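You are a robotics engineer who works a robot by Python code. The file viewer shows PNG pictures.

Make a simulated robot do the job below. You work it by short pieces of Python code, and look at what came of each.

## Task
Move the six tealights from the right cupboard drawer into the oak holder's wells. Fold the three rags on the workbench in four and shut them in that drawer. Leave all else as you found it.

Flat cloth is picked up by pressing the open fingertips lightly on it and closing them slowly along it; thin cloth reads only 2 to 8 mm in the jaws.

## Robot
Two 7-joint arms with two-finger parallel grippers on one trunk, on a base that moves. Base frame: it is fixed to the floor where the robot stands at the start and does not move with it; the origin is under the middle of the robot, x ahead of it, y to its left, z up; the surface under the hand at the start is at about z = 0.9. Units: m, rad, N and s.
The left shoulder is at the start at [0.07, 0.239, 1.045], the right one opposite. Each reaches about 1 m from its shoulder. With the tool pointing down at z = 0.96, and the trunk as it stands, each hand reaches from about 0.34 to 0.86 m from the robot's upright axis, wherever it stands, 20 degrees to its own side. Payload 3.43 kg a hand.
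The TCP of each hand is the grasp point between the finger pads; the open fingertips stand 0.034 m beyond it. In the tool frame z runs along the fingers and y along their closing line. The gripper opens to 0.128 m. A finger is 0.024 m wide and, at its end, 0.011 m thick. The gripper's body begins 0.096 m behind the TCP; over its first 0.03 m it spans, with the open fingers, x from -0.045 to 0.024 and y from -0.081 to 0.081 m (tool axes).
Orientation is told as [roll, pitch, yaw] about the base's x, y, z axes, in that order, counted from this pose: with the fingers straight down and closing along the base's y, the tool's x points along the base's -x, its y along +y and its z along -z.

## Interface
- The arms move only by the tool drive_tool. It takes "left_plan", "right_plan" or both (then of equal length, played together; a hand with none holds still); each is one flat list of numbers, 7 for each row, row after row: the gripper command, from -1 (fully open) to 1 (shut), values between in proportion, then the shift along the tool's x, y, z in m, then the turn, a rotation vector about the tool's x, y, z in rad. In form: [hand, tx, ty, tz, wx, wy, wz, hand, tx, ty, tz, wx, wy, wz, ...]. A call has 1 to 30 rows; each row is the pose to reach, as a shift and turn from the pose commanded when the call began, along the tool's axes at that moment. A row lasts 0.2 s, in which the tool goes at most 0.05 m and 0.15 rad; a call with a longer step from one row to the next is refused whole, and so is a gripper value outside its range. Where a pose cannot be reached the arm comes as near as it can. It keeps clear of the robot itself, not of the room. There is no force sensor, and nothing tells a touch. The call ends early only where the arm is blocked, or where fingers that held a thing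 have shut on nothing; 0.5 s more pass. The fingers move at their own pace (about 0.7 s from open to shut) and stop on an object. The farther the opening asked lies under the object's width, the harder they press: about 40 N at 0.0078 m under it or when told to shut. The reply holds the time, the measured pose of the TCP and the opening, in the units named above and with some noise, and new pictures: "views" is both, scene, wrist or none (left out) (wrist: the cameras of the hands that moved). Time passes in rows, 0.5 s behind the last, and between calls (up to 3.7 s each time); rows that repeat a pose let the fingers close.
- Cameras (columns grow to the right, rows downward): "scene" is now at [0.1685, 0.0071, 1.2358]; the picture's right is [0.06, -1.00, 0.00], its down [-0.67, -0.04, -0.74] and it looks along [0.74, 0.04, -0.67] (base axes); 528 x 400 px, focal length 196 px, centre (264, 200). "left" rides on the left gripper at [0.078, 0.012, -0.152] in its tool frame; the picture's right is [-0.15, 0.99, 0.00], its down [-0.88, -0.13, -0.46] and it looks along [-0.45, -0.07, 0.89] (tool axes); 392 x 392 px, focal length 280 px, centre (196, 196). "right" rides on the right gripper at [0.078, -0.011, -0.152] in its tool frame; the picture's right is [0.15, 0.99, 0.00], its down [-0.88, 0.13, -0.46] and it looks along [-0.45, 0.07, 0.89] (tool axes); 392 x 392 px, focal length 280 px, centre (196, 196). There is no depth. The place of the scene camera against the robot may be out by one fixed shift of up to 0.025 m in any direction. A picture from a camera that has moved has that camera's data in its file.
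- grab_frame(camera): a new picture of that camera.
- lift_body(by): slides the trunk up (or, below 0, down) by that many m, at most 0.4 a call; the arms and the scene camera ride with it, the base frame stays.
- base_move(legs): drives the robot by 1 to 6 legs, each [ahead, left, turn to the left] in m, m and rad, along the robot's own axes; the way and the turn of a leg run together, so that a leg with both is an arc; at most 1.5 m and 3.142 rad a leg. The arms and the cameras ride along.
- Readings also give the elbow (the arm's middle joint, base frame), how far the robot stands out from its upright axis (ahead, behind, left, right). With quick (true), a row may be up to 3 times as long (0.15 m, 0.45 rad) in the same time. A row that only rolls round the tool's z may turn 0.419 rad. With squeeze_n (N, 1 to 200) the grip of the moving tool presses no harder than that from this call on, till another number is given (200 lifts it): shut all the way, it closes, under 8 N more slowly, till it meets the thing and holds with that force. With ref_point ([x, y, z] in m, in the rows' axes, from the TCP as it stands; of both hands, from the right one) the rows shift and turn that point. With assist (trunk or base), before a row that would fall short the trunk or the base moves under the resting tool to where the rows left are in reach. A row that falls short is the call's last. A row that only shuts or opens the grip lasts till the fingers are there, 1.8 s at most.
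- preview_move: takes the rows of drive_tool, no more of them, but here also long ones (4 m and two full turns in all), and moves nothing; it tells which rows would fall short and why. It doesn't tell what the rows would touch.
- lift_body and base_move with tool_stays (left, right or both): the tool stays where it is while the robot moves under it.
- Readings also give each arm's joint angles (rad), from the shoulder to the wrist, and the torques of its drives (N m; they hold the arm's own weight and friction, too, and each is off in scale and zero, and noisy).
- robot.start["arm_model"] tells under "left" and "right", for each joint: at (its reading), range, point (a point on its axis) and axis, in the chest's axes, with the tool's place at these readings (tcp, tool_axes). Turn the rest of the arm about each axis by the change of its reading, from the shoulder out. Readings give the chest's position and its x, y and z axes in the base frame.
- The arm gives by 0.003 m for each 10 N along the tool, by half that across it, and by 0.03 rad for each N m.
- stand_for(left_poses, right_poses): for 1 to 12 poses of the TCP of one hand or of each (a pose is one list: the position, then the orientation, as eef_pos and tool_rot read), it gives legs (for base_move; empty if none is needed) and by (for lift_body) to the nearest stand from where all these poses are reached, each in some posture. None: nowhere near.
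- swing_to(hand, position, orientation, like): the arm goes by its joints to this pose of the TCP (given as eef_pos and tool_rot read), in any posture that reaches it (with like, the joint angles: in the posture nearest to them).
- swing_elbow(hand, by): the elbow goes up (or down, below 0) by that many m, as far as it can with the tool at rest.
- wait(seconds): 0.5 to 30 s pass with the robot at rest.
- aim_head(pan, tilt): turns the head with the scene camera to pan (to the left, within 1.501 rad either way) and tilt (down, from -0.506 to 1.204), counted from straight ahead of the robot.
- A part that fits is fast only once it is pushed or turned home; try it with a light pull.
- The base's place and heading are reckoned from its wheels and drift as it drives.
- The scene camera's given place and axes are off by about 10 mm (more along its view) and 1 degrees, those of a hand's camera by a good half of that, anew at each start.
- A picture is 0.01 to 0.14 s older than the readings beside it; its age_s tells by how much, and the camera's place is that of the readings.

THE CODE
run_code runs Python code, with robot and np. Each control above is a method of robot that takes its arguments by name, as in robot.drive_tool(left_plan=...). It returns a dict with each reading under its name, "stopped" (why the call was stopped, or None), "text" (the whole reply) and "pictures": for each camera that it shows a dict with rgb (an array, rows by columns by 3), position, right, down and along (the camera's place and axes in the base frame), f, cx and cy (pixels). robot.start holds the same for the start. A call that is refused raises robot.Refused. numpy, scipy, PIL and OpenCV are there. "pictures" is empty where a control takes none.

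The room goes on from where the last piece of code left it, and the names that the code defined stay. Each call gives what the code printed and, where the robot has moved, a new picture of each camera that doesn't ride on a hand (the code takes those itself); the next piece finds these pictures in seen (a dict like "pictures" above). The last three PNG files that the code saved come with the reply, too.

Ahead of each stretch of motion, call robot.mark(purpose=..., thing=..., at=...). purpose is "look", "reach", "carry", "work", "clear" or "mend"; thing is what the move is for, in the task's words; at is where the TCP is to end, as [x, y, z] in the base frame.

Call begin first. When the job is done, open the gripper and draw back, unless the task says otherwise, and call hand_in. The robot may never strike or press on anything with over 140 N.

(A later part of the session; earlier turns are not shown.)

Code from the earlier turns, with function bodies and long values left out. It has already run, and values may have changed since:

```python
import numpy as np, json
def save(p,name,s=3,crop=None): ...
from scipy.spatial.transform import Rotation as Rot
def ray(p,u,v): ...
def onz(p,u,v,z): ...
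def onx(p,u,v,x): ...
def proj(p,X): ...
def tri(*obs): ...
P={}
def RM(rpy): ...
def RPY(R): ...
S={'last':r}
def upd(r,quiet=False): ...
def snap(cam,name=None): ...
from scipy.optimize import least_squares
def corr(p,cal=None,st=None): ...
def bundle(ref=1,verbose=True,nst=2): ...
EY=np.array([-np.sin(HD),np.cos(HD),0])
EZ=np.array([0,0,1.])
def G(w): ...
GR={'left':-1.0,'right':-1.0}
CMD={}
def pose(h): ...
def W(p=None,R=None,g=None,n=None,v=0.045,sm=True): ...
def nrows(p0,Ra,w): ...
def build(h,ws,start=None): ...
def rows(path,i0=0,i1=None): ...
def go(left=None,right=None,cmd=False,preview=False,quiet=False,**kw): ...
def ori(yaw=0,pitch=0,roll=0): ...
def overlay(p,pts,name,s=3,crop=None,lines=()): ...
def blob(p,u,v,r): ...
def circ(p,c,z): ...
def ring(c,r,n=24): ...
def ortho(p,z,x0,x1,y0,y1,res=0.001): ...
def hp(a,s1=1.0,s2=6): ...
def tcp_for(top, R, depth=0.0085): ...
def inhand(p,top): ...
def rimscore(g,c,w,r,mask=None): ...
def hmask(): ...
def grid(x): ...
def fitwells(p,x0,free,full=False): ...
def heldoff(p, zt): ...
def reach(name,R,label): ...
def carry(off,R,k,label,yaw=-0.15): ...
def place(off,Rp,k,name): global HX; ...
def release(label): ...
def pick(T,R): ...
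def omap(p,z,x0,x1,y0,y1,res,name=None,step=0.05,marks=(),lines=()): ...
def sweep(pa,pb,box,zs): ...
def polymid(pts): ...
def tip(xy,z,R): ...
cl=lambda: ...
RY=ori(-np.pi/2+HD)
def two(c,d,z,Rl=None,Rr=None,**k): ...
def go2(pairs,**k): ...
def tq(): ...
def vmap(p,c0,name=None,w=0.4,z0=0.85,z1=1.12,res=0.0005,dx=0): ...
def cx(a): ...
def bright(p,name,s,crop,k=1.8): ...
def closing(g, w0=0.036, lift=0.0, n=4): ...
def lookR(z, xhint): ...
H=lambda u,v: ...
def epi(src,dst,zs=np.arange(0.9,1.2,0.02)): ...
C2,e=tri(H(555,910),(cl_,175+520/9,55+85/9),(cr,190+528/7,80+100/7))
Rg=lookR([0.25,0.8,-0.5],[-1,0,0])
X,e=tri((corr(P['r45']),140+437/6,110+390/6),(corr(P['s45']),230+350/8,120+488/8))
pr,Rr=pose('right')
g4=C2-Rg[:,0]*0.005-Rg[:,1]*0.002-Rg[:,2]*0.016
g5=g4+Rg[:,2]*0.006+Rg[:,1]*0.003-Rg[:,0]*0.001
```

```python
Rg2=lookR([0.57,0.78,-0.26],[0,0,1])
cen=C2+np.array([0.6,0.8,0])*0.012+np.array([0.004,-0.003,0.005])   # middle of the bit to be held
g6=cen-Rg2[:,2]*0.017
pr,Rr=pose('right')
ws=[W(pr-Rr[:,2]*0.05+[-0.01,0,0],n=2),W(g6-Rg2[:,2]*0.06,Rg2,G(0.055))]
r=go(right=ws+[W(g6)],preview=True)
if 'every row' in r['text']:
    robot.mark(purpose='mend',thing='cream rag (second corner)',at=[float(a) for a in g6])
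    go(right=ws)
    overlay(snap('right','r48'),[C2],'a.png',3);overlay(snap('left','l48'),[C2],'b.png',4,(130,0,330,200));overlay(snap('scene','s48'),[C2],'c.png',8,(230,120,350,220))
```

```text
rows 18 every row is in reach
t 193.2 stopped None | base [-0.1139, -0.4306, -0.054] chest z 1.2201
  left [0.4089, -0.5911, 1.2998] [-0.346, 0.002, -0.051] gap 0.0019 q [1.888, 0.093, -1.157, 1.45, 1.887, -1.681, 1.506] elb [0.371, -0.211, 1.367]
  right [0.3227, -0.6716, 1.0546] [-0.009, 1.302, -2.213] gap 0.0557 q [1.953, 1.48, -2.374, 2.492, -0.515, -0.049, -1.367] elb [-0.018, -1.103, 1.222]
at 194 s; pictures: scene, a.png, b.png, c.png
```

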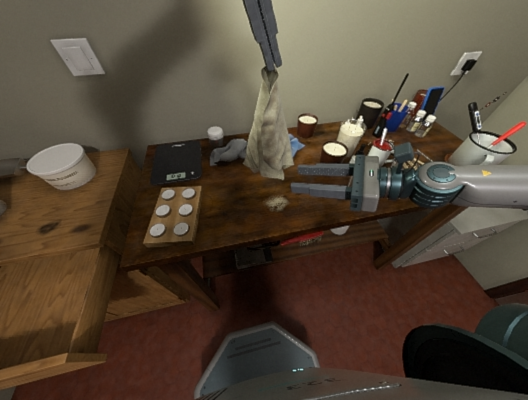

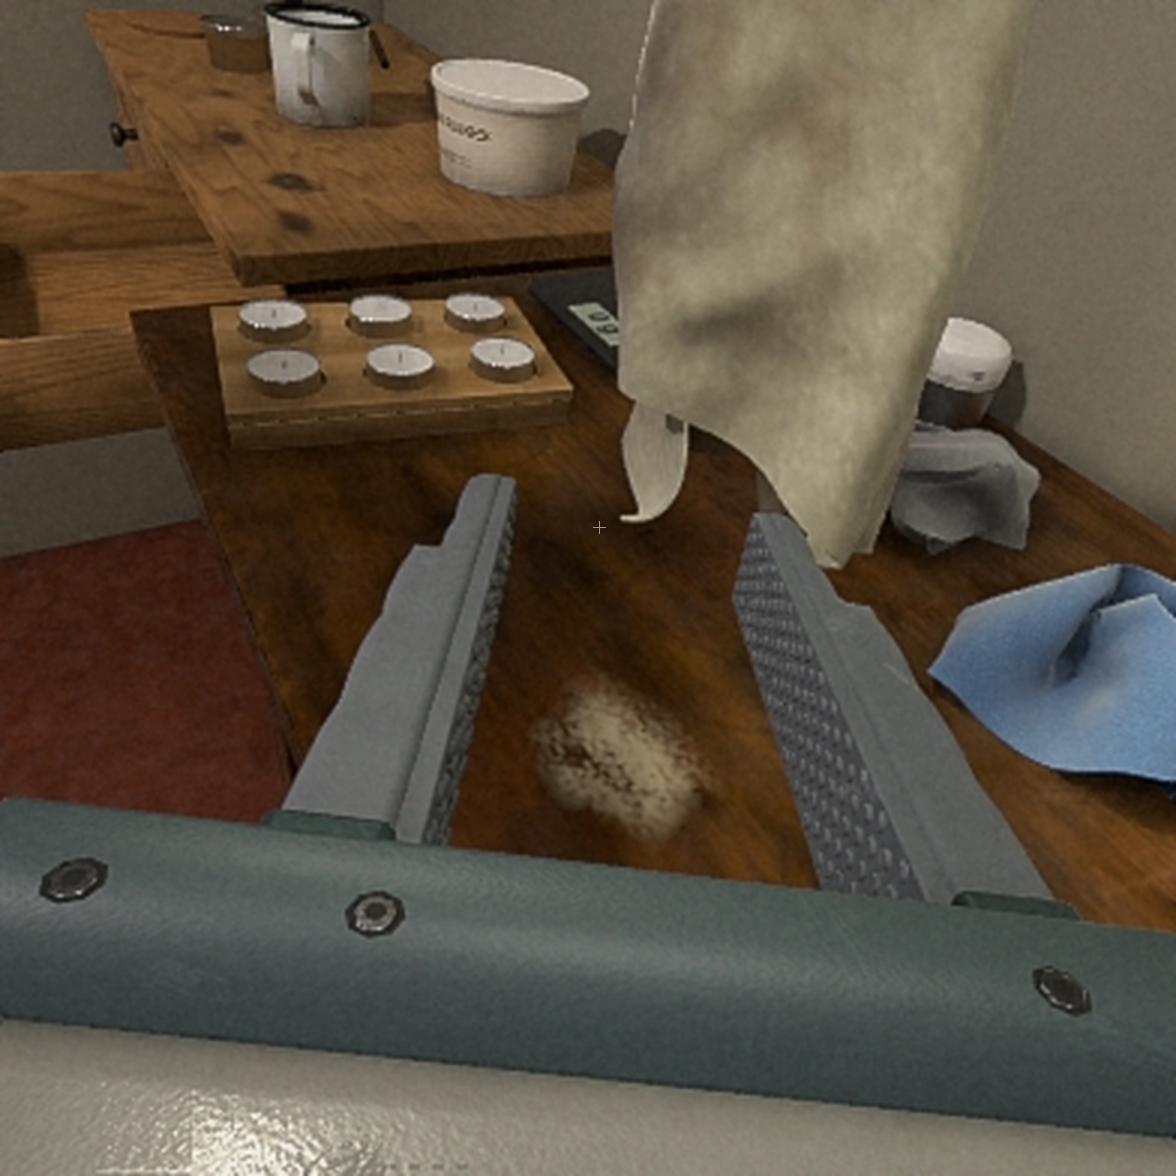

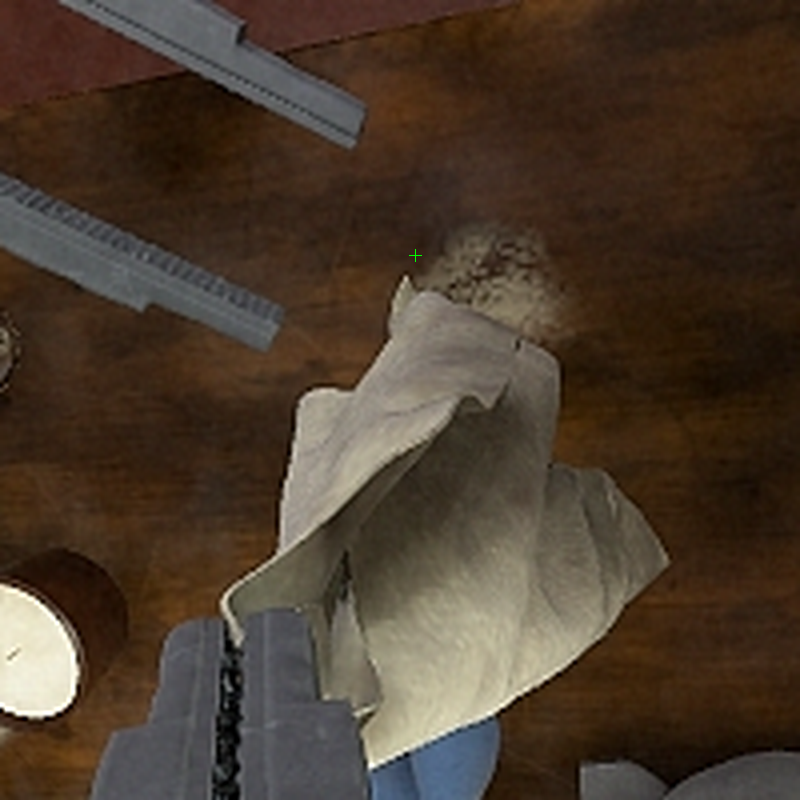

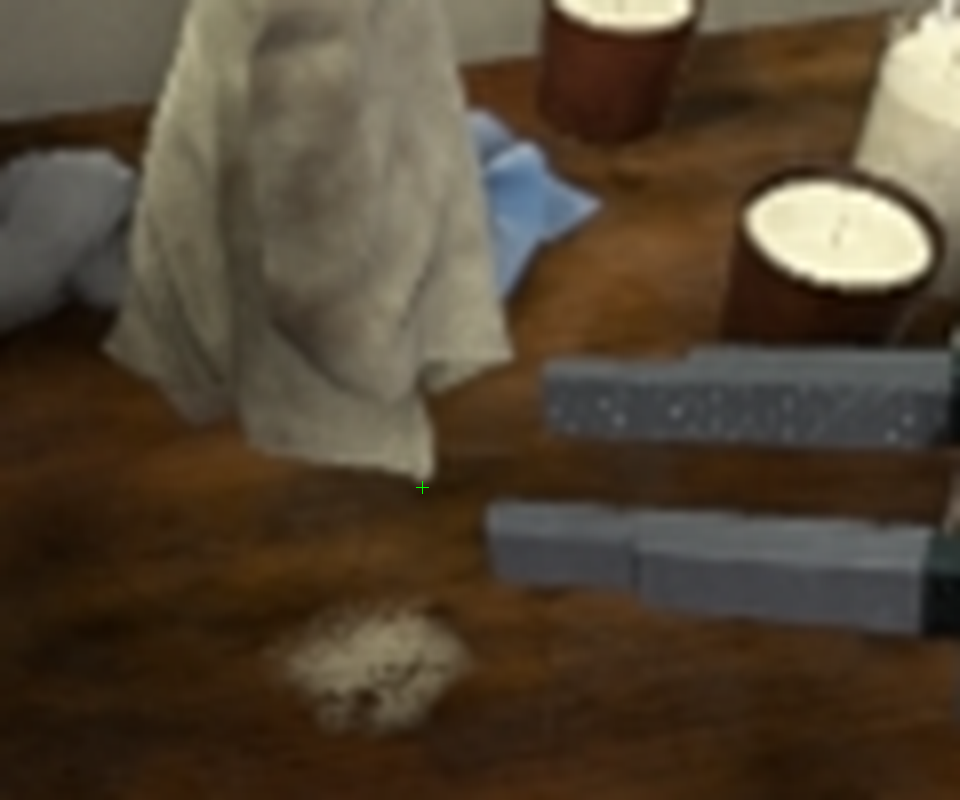

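```python
g7=g6+Rg2[:,1]*0.005+Rg2[:,2]*0.002+EZ*0.001
go(right=[W(g7,Rg2,G(0.042),v=0.02,sm=False)],quiet=True)
p=snap('right','r49');save(p,'a.png',6,(140,110,280,250))
X,e=tri((corr(P['r48']),621/3,519/3),(corr(P['l48']),130+407/4,275/4));print(X,e,pose('right')[1].T@(X-pose('right')[0]))
save(snap('left','l49'),'b.png',4,(130,0,330,200));save(snap('scene','s49'),'c.png',8,(230,120,350,220))
```

```text
[ 0.361  -0.6214  1.0321] [0.0002, 0.0002] [-0.0061 -0.0041  0.0051]
at 196 s; pictures: scene, a.png, b.png, c.png
```

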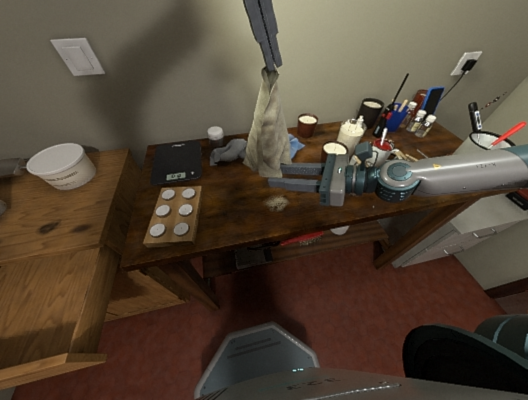

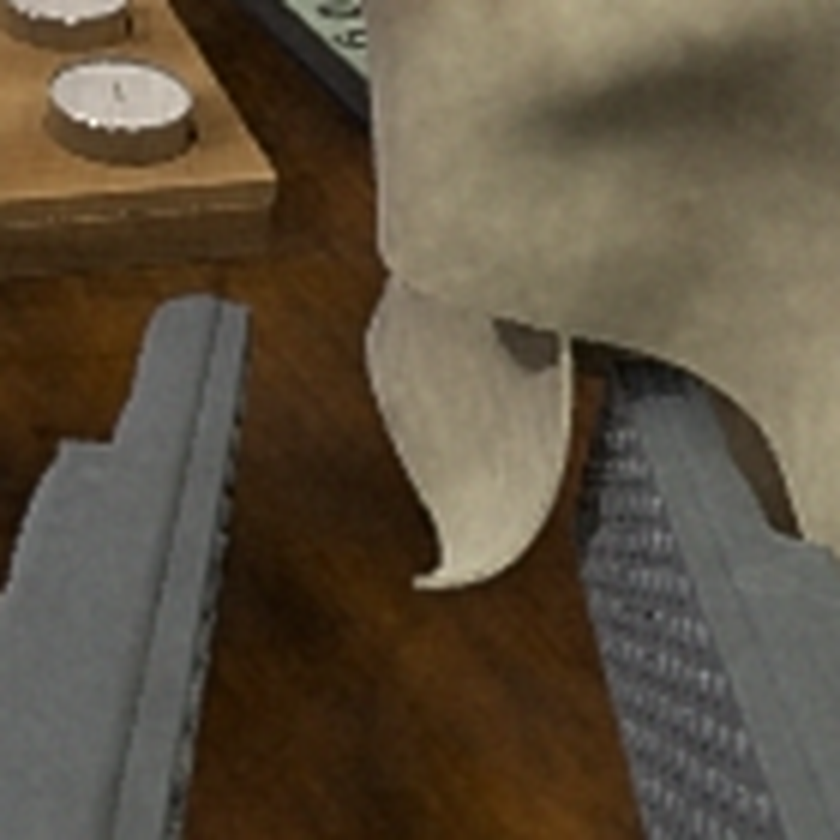

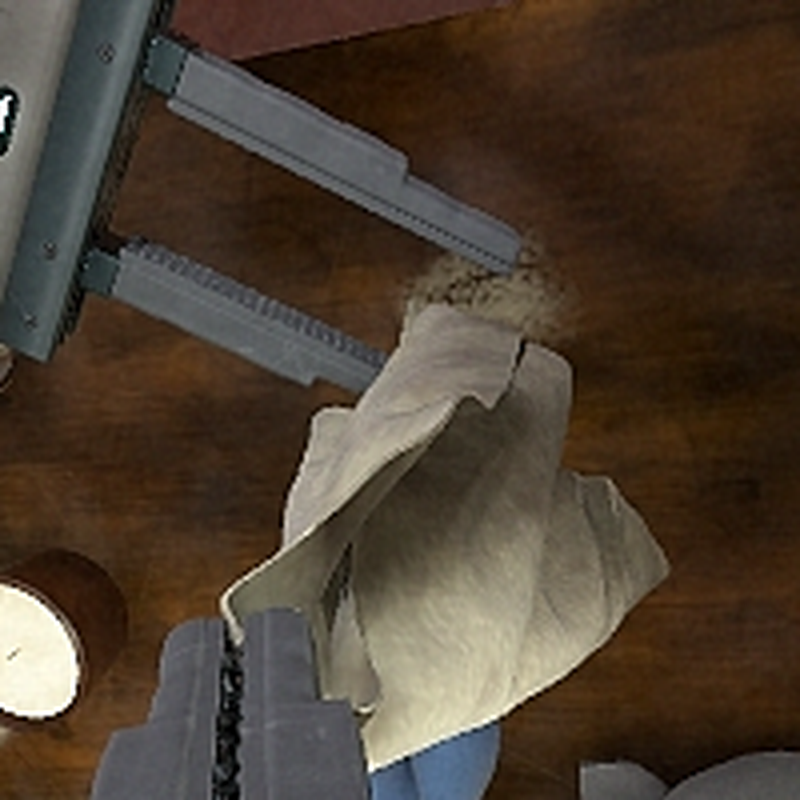

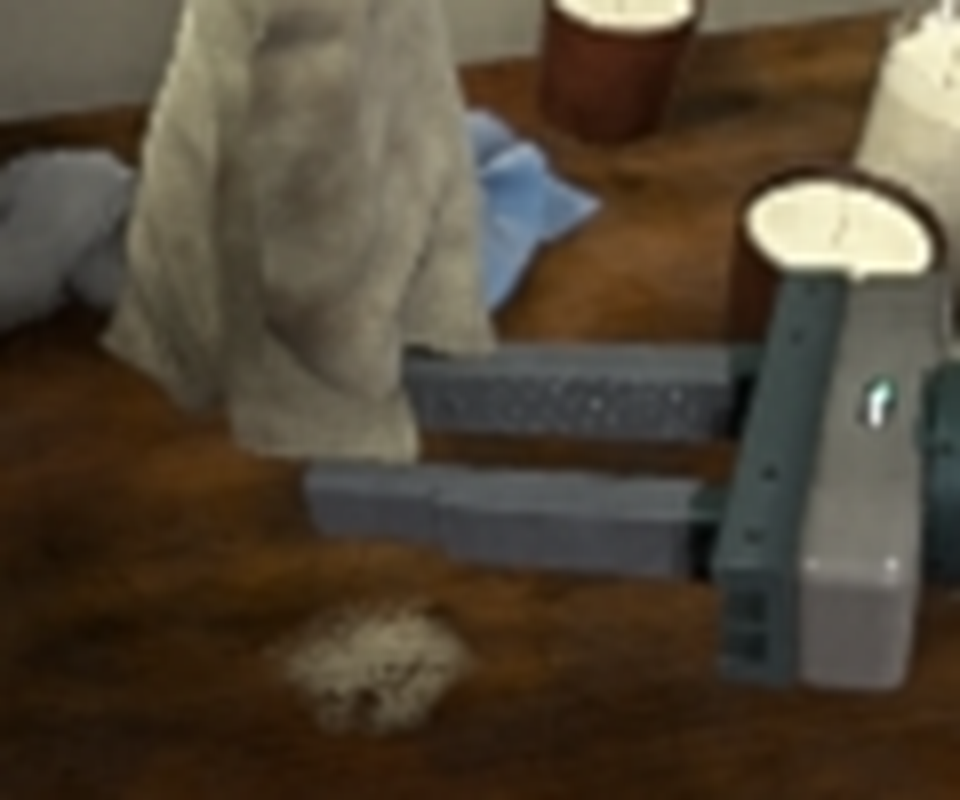

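```python
go(right=[W(g=1,n=1)],cmd=True)
wl=[W([0.46,-0.60,1.27],ori(0.55,0,-0.15),n=5),W([0.50,-0.58,1.22],ori(1.1),n=5)]
wr=[W([0.335,-0.625,1.065],lookR([0.5,0.7,-0.5],[0,0,1]),n=5),W([0.31,-0.65,1.13],lookR([0.45,0.45,-0.77],[0,0,1]),n=5)]
def tipof(w): return np.array(w['p'])+w['R'][:,2]*0.034
print([np.linalg.norm(tipof(a)-tipof(b)) for a,b in zip(wl,wr)])
r=go(left=wl,right=wr,preview=True)
save(snap('right','r50'),'a.png',2)
```

```text
t 196.2 stopped None | base [-0.1139, -0.4305, -0.054] chest z 1.2201
  left [0.409, -0.5911, 1.2998] [-0.346, 0.002, -0.051] gap 0.0019 q [1.888, 0.093, -1.157, 1.45, 1.887, -1.681, 1.506] elb [0.371, -0.211, 1.367]
  right [0.3632, -0.6265, 1.0389] [0.002, 1.307, -2.201] gap 0.0019 q [1.689, 1.272, -2.154, 2.442, -0.593, -0.22, -1.267] elb [0.071, -1.085, 1.221]
[np.float64(0.21853211392743566), np.float64(0.20065611539461872)]
rows 10 right hand would fall short: row 4, 5, 6, 7, 8, 9, 10 (row 4: joint 3, 4 at its end (1 is at the shoulder); short by 0.007 m and 0.035 rad; the last pose is in reach with the trunk moved by -0.1 m; with assist the robot looks for a place from which the rows are in reach)
at 197 s; pictures: scene, a.png
```

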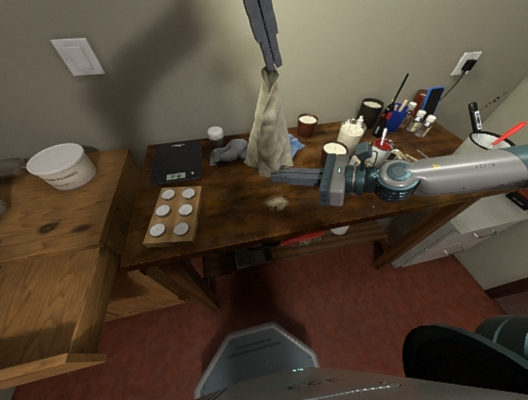

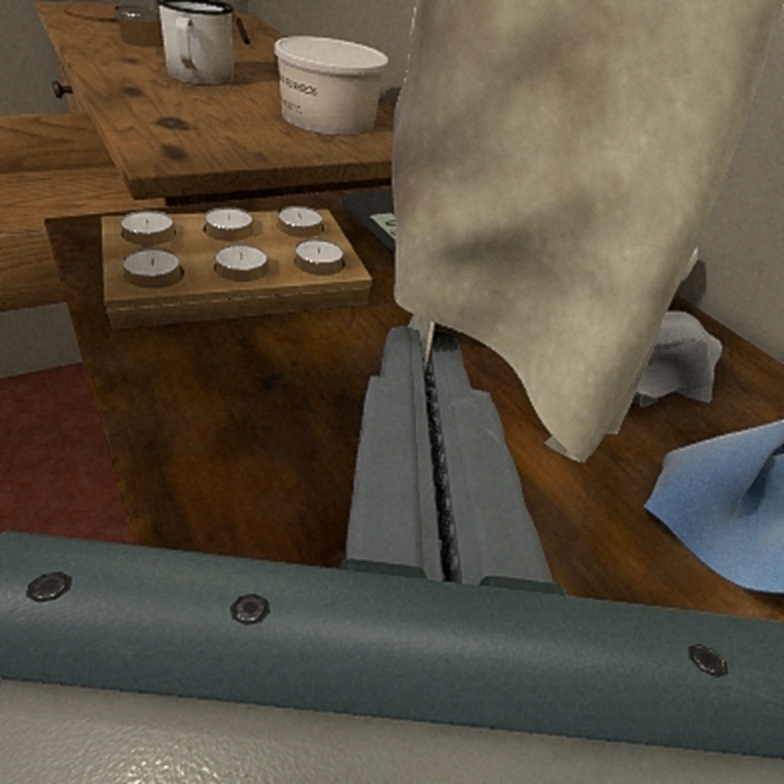

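```python
wl=[W([0.48,-0.59,1.275],ori(0.55,0,-0.15),n=5),W([0.53,-0.56,1.22],ori(1.1),n=5)]
wr=[W([0.365,-0.625,1.07],lookR([0.35,0.7,-0.62],[0,0.3,1]),n=5),W([0.335,-0.65,1.13],lookR([0.12,0.42,-0.9],[0.3,0.8,0.5]),n=5)]
print([np.linalg.norm(tipof(a)-tipof(b)) for a,b in zip(wl,wr)])
r=go(left=wl,right=wr,preview=True)
if 'every row' in r['text']:
    robot.mark(purpose='mend',thing='cream rag (spread between the hands)',at=[0.335,-0.65,1.13])
    go(left=wl,right=wr)
    save(snap('right','r51'),'a.png',2);save(snap('left','l51'),'b.png',2);save(snap('scene','s51'),'c.png',6,(190,30,380,230))
```

```text
[np.float64(0.21972977975323313), np.float64(0.22289659841249587)]
rows 10 right hand would fall short: row 5, 6, 7, 8, 9, 10 (row 5: joint 3, 7 at its end (1 is at the shoulder); short by 0.007 m and 0.087 rad; another posture of the arm reaches the last pose; with assist the robot looks for a place from which the rows are in reach)
at 198 s; pictures: scene
```

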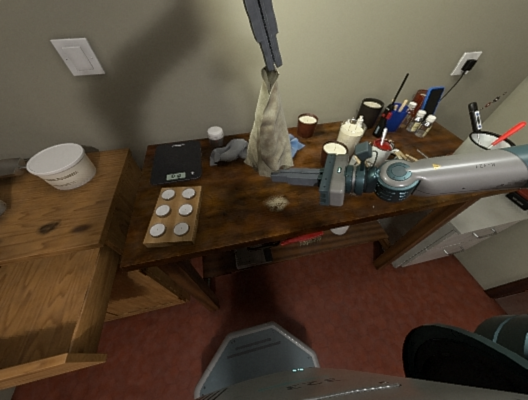

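```python
AM=robot.start['arm_model']
def fk(h,q,l=None,full=False):
    m=AM[h];l=l or S['last'];R=np.eye(3);t=np.zeros(3);pts=[];axs=[]
    for i in range(7):
        a=np.array(m['axis'][i]);a/=np.linalg.norm(a);p=np.array(m['point'][i])
        pts.append(R@p+t);axs.append(R@a)
        Q=Rot.from_rotvec(a*(q[i]-m['at'][i])).as_matrix();t=t+R@(p-Q@p);R=R@Q
    C=np.array(l['chest axes']).T;o=np.array(l['chest position'])
    T=np.array(m['tool_axes']).T;u,_,vt=np.linalg.svd(C@R@T)
    pos=C@(R@np.array(m['tcp'])+t)+o
    if full: return pos,u@vt,np.array(pts)@C.T+o,np.array(axs)@C.T
    return pos,u@vt
def ik(h,p,R,q0,w=0.02):
    lo,hi=np.array(AM[h]['range']).T
    def f(q):
        a,B=fk(h,q);return np.r_[(a-p)*10,Rot.from_matrix(B@R.T).as_rotvec()*2,(q-q0)*w]
    o=least_squares(f,np.clip(q0,lo+0.031,hi-0.031),bounds=(lo+0.03,hi-0.03));return o.x,np.linalg.norm(o.fun[:6])
for h in('left','right'):
    a,B=fk(h,S['last'][h+'_joint angles']);print(a-pose(h)[0],Rot.from_matrix(B@pose(h)[1].T).as_rotvec())
q0=np.array(S['last']['right_joint angles'])
q1,e=ik('right',np.array(wr[1]['p']),wr[1]['R'],np.array([2.1,1.0,-2.05,2.25,-1.2,1.0,-0.6]));print(q1,e)
def jpath(h,q0,q1,n,g=None):
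    a0,B0=fk(h,q0);p0,R0_=pose(h);dR=R0_@B0.T
    ps=[];Rs=[]
    for i in range(n+1):
        a,B=fk(h,q0+(q1-q0)*i/n);ps.append(a-a0+p0);Rs.append(dR@B)
    return ps,Rs,list(np.linspace(GR[h],GR[h] if g is None else g,n+1))
pr_=jpath('right',q0,q1,11);print(np.array(pr_[0]),[round(Rot.from_matrix(a.T@b).magnitude(),3) for a,b in zip(pr_[1][:-1],pr_[1][1:])])
wl=[W([0.48,-0.59,1.275],ori(0.55,0,-0.15),n=5),W([0.53,-0.56,1.22],ori(1.1),n=6)]
pl_=build('left',wl)
print([round(np.linalg.norm(a+A[:,2]*0.034-b-B[:,2]*0.034),3) for a,A,b,B in zip(pl_[0],pl_[1],pr_[0],pr_[1])])
r=go(left=pl_,right=pr_,preview=True)
```

```text
[-0.0038  0.0001  0.0028] [-0.0012 -0.0037  0.0012]
[-0.0039  0.0001  0.0023] [ 0.0003 -0.0037  0.0023]
[ 2.2609  0.9993 -2.0389  2.2658 -1.1158  1.0094 -0.1546] 0.00015235750028820842
[[ 0.3632 -0.6265  1.0389]
 [ 0.3571 -0.6097  1.055 ]
 [ 0.3496 -0.5966  1.0679]
 [ 0.3416 -0.5875  1.0777]
 [ 0.3342 -0.5824  1.0849]
 [ 0.328  -0.5814  1.0901]
 [ 0.3239 -0.5844  1.094 ]
 [ 0.3221 -0.5912  1.0976]
 [ 0.3229 -0.6016  1.1018]
 [ 0.3262 -0.6152  1.1076]
 [ 0.3317 -0.6315  1.116 ]
 [ 0.3389 -0.6501  1.1277]] [0.103, 0.099, 0.096, 0.096, 0.097, 0.1, 0.105, 0.11, 0.117, 0.125, 0.132]
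[np.float64(0.239), np.float64(0.223), np.float64(0.215), np.float64(0.215), np.float64(0.22), np.float64(0.226), np.float64(0.228), np.float64(0.228), np.float64(0.227), np.float64(0.224), np.float64(0.222), np.float64(0.221)]
rows 11 every row is in reach
at 198 s; pictures: scene
```

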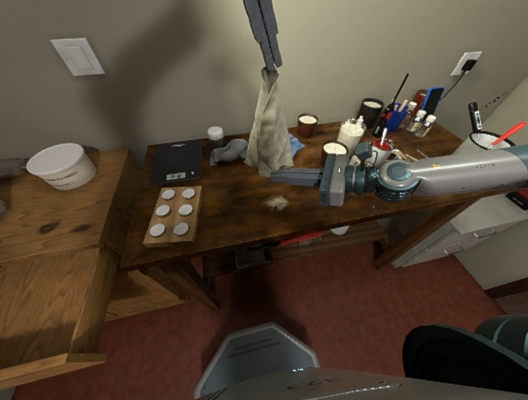

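```python
robot.mark(purpose='mend',thing='cream rag (spread between the hands)',at=[0.339,-0.65,1.128])
go(left=pl_,right=pr_)
save(snap('right','r51'),'a.png',2);save(snap('left','l51'),'b.png',2);save(snap('scene','s51'),'c.png',6,(190,30,380,230))
```

```text
t 201.1 stopped None | base [-0.1139, -0.4306, -0.054] chest z 1.2188
  left [0.5301, -0.5598, 1.2206] [-0.009, -0.002, 1.103] gap 0.0019 q [1.908, -0.047, -1.447, 1.004, 1.796, -1.827, 2.262] elb [0.365, -0.273, 1.364]
  right [0.3385, -0.6505, 1.1279] [-0.042, 0.449, -1.934] gap 0.0019 q [2.489, 0.908, -2.346, 2.264, -0.991, 0.843, -0.276] elb [0.111, -1.009, 1.43]
at 203 s; pictures: scene, a.png, b.png, c.png
```

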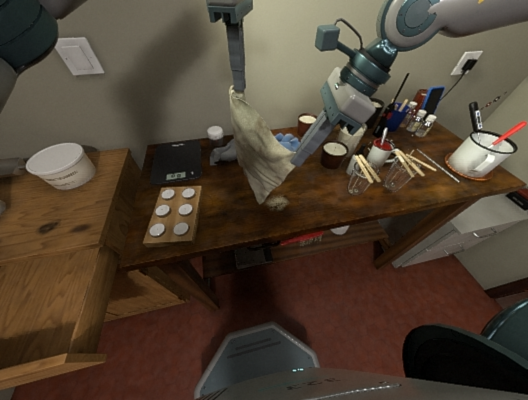

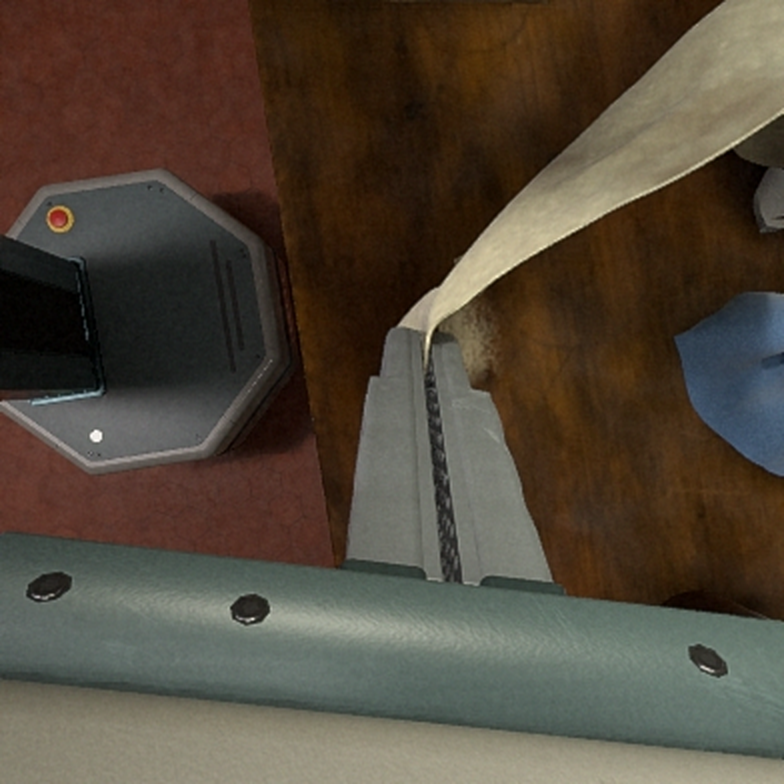

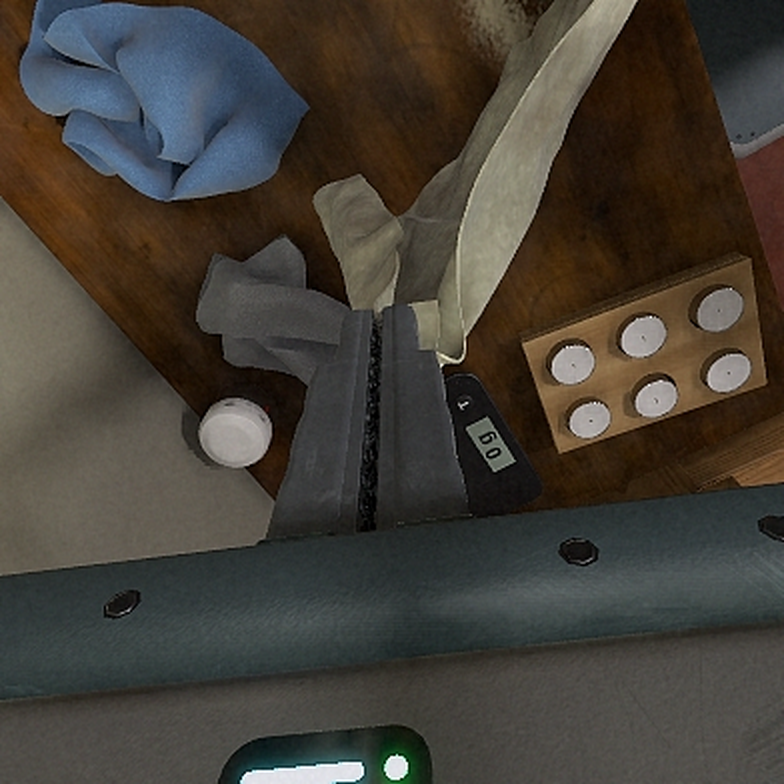

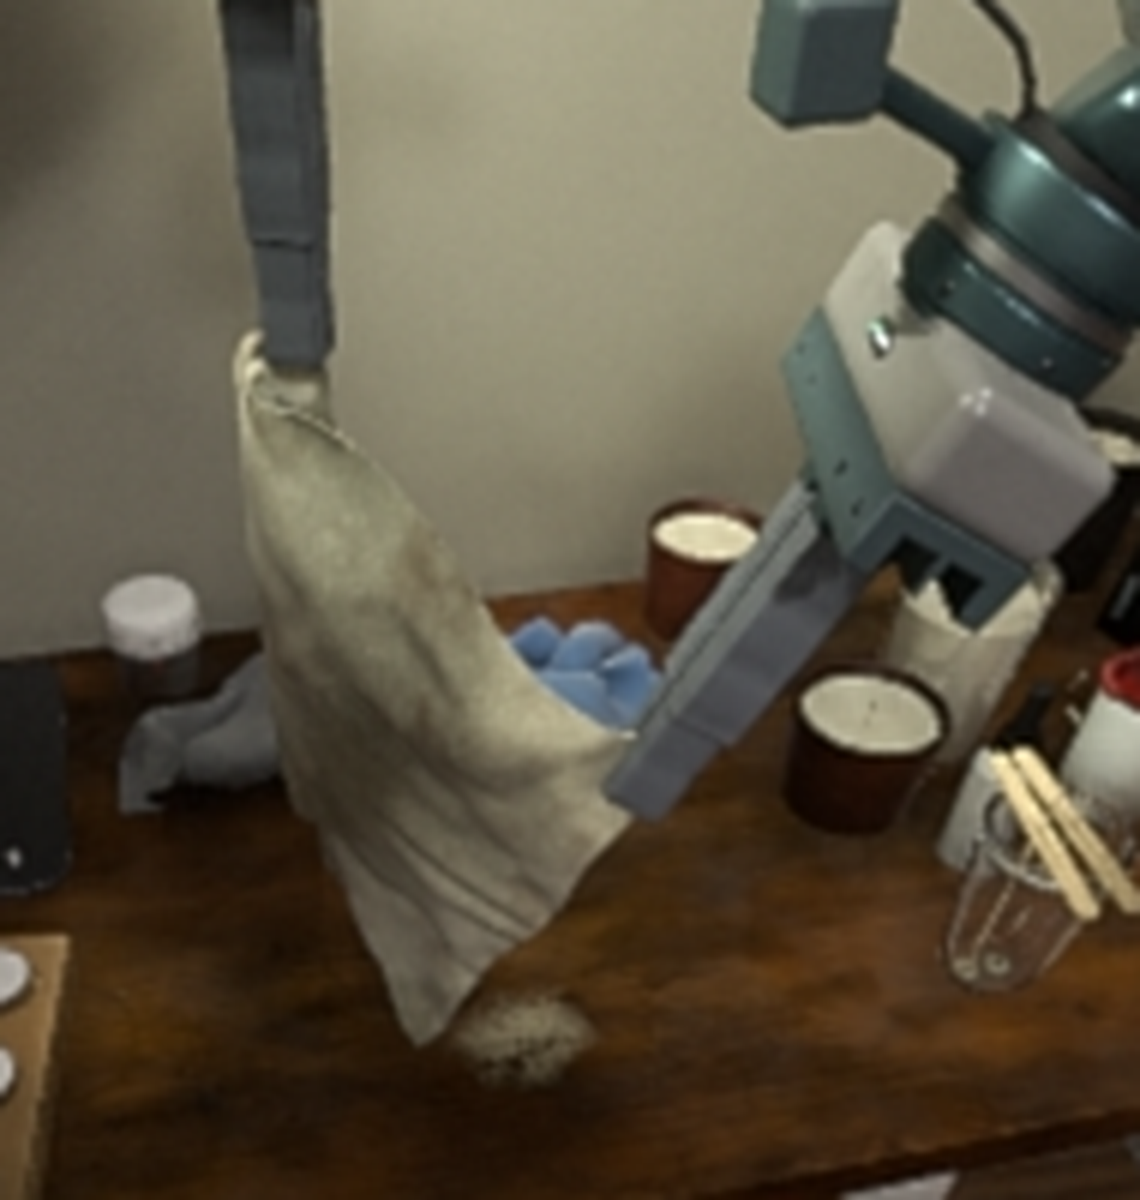

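```python
c0=np.array([0.41,-0.625,0])
wl=[W([0.49,-0.51,1.205],ori(1.15),n=3),W(c0+EY*0.133+EZ*1.19,ori(1.15),n=4)]
wr=[W([0.36,-0.70,1.17],ori(-1.8,0.2),n=3),W(c0-EY*0.133+EZ*1.19,RY,n=4)]
r=go(left=wl,right=wr,preview=True)
if 'every row' in r['text']:
    go(left=wl,right=wr)
    save(snap('right','r52'),'a.png',2);save(snap('left','l52'),'b.png',2);vmap(snap('scene','s52'),c0,'c.png',z0=0.86,z1=1.2,res=0.0004)
```

```text
rows 7 every row is in reach
t 207.6 stopped None | base [-0.1139, -0.4305, -0.054] chest z 1.2193
  left [0.4163, -0.4978, 1.1922] [-0.007, 0.031, 1.148] gap 0.0019 q [1.932, 0.22, -1.478, 1.648, 1.944, -1.676, 2.674] elb [0.367, -0.158, 1.373]
  right [0.4019, -0.7521, 1.1909] [0.007, 0.021, -1.623] gap 0.0019 q [2.393, 0.829, -2.129, 1.888, -1.042, 1.485, -0.686] elb [0.147, -0.985, 1.435]
at 209 s; pictures: scene, a.png, b.png, c.png
```

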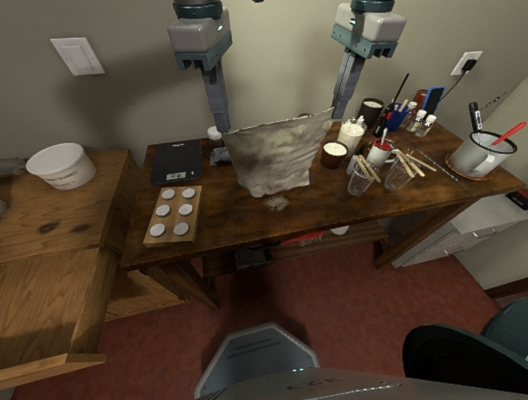

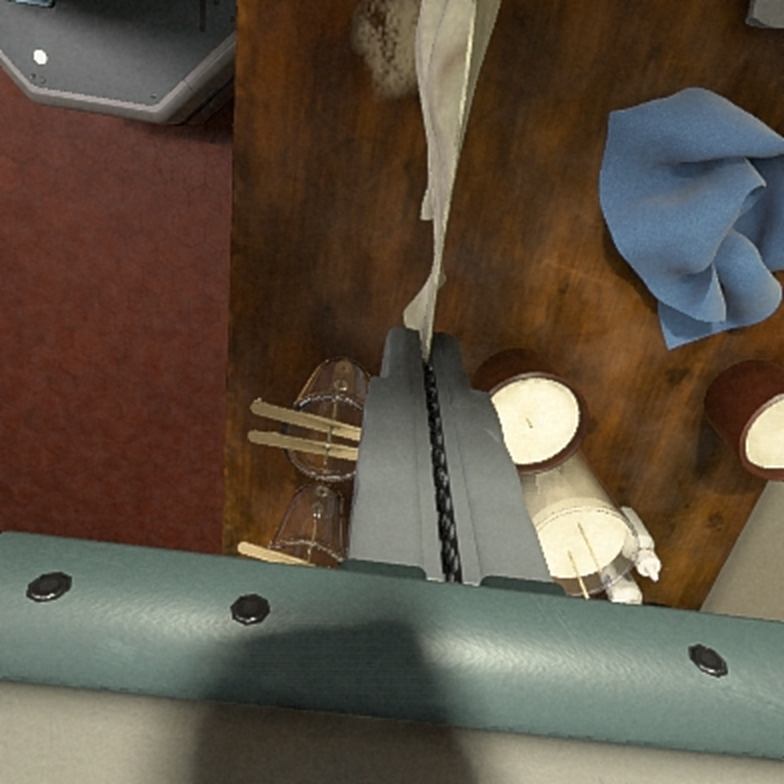

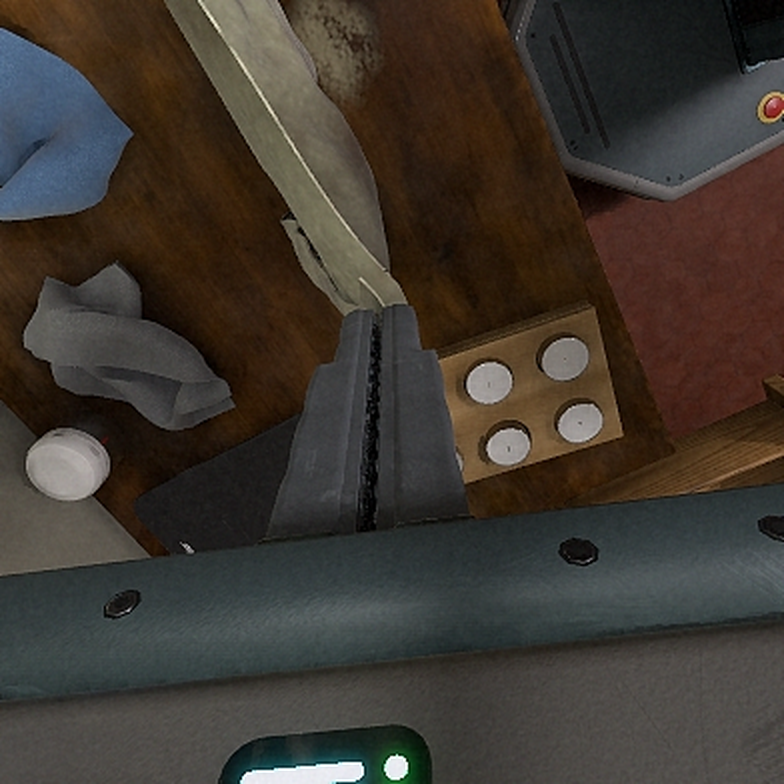

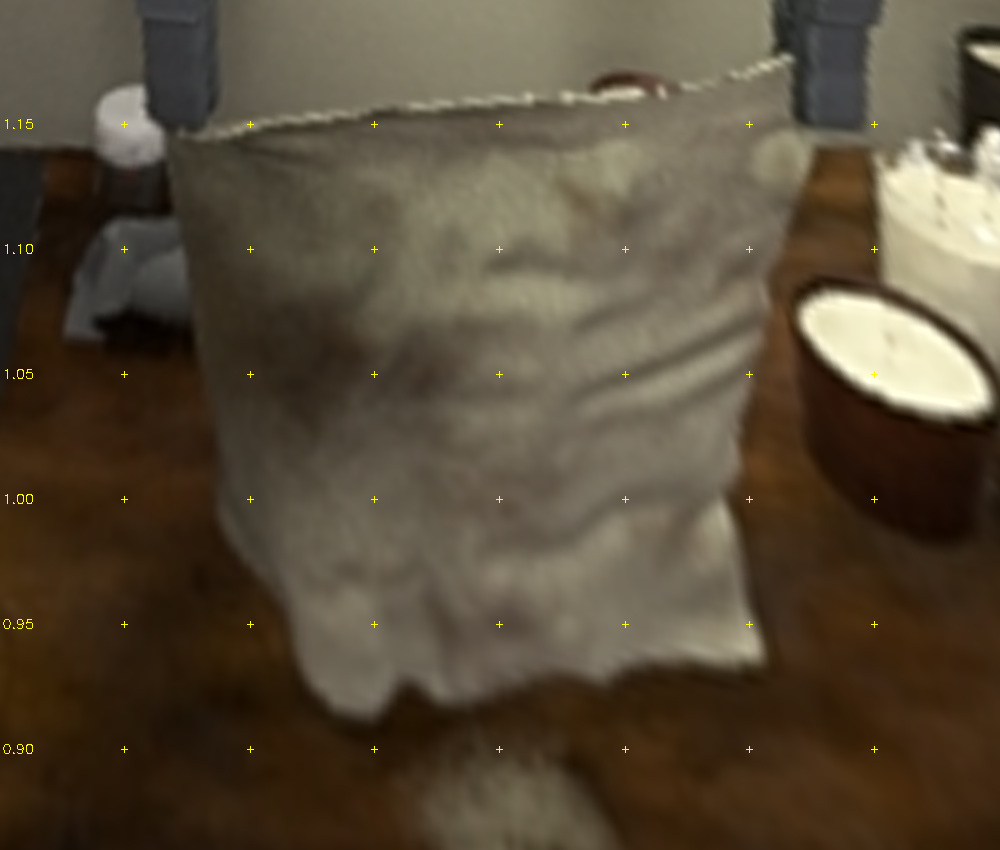

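```python
RLy=ori(1.25)
ws=[two((0.44,-0.627),0.25,1.195,RLy,RY,n=2),two((0.53,-0.632),0.25,1.19,n=3),two((0.515,-0.631),0.25,1.16,n=2),two((0.33,-0.62),0.25,0.968,n=8),two((0.305,-0.619),0.25,0.944,n=2)]
r=go2(ws,cmd=True,preview=True)
if 'every row' in r['text']:
    robot.mark(purpose='mend',thing='cream rag (lay flat)',at=[0.298,-0.744,0.944])
    go2(ws,cmd=True)
    save(snap('right','r53'),'a.png',2);save(snap('left','l53'),'b.png',2);omap(snap('scene','s53'),0.902,0.22,0.62,-0.87,-0.37,0.0005,'c.png')
```

```text
rows 17 every row is in reach
t 217.3 stopped None | base [-0.1139, -0.4305, -0.054] chest z 1.2192
  left [0.31, -0.4957, 0.9465] [0.004, 0.021, 1.25] gap 0.0019 q [2.194, -0.089, -2.335, 2.082, 1.946, -0.611, 3.025] elb [0.321, -0.279, 1.449]
  right [0.2994, -0.742, 0.9439] [0.003, 0.005, -1.621] gap 0.0019 q [1.934, 0.995, -2.155, 2.36, -1.634, 1.234, -0.257] elb [0.166, -1.033, 1.294]
at 217 s; pictures: scene, a.png, b.png, c.png
```

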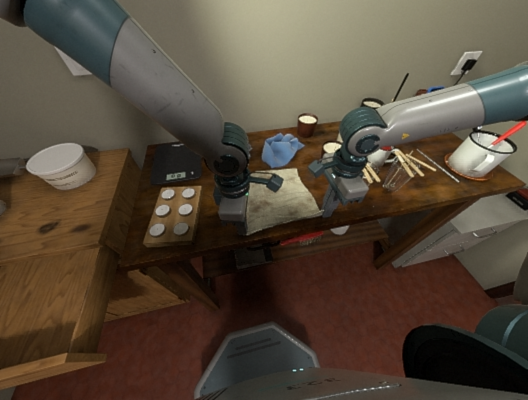

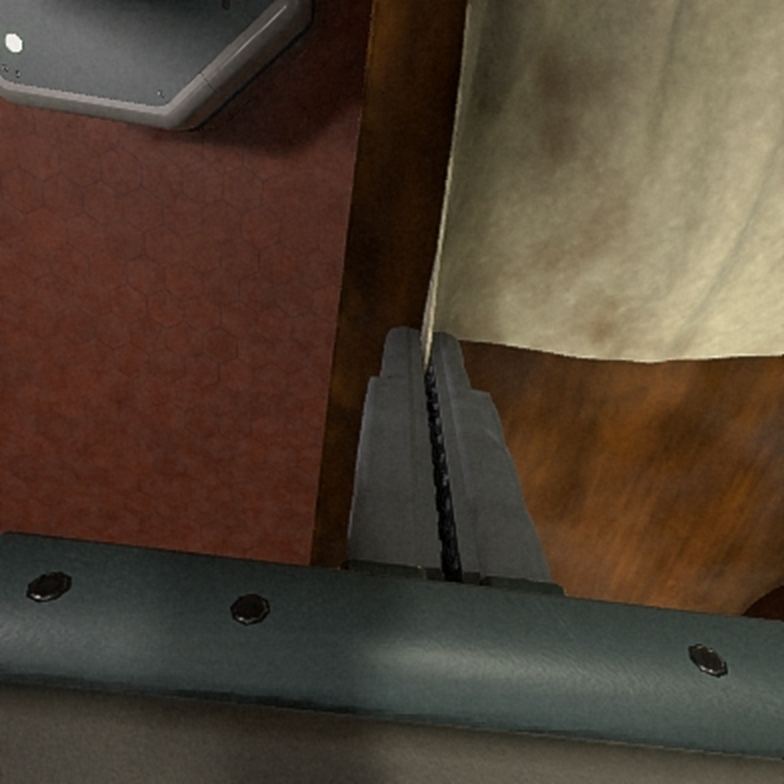

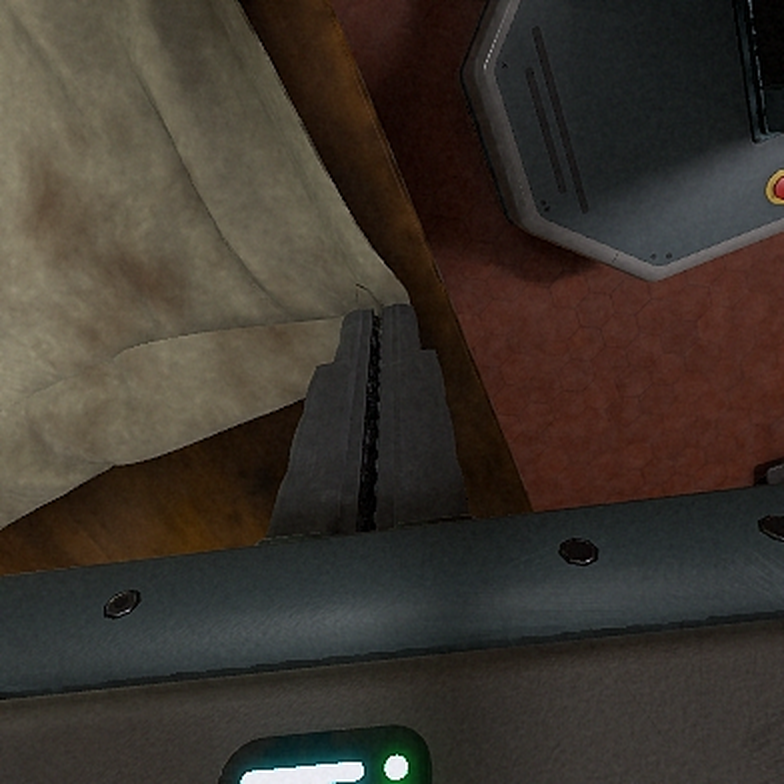

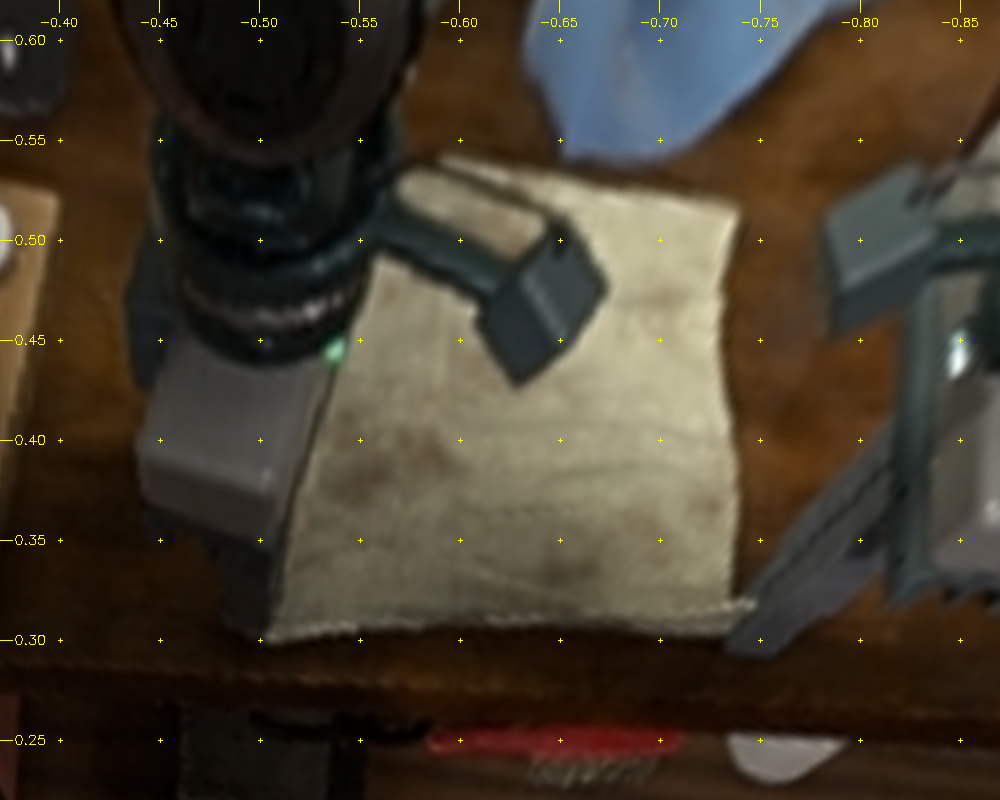

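```python
robot.mark(purpose='mend',thing='cream rag (let go, go to the side edges)',at=[0.41,-0.74,1.04])
go(left=[W(g=G(0.028),n=1)],right=[W(g=G(0.028),n=1)],cmd=True,quiet=True)
pl,pr=CMD['left'][0],CMD['right'][0]
wl=[W(pl+EZ*0.04+[-0.005,0,0],ori(1.05),n=2),W([0.41,-0.52,1.04],RY,G(0.045),n=19)]
wr=[W(pr+EZ*0.04+[-0.005,0,0],n=2),W([0.41,-0.765,1.04],RY,G(0.045),n=6)]
r=go(left=wl,right=wr,cmd=True,preview=True)
if 'every row' in r['text']:
    go(left=wl,right=wr,cmd=True)
    save(snap('right','r54'),'a.png',2);save(snap('left','l54'),'b.png',3);omap(snap('scene','s54'),0.902,0.22,0.62,-0.87,-0.37,0.0005,'c.png')
```

```text
rows 21 every row is in reach
t 222.8 stopped None | base [-0.1139, -0.4305, -0.054] chest z 1.2196
  left [0.409, -0.5195, 1.0413] [-0.002, 0.003, -1.625] gap 0.0458 q [1.923, 0.141, -1.847, 1.749, 1.885, -1.304, -0.054] elb [0.374, -0.191, 1.359]
  right [0.4103, -0.7644, 1.0404] [0.003, 0.002, -1.63] gap 0.0445 q [2.044, 0.913, -2.044, 1.997, -1.353, 1.374, -0.572] elb [0.182, -1.011, 1.337]
at 223 s; pictures: scene, a.png, b.png, c.png
```

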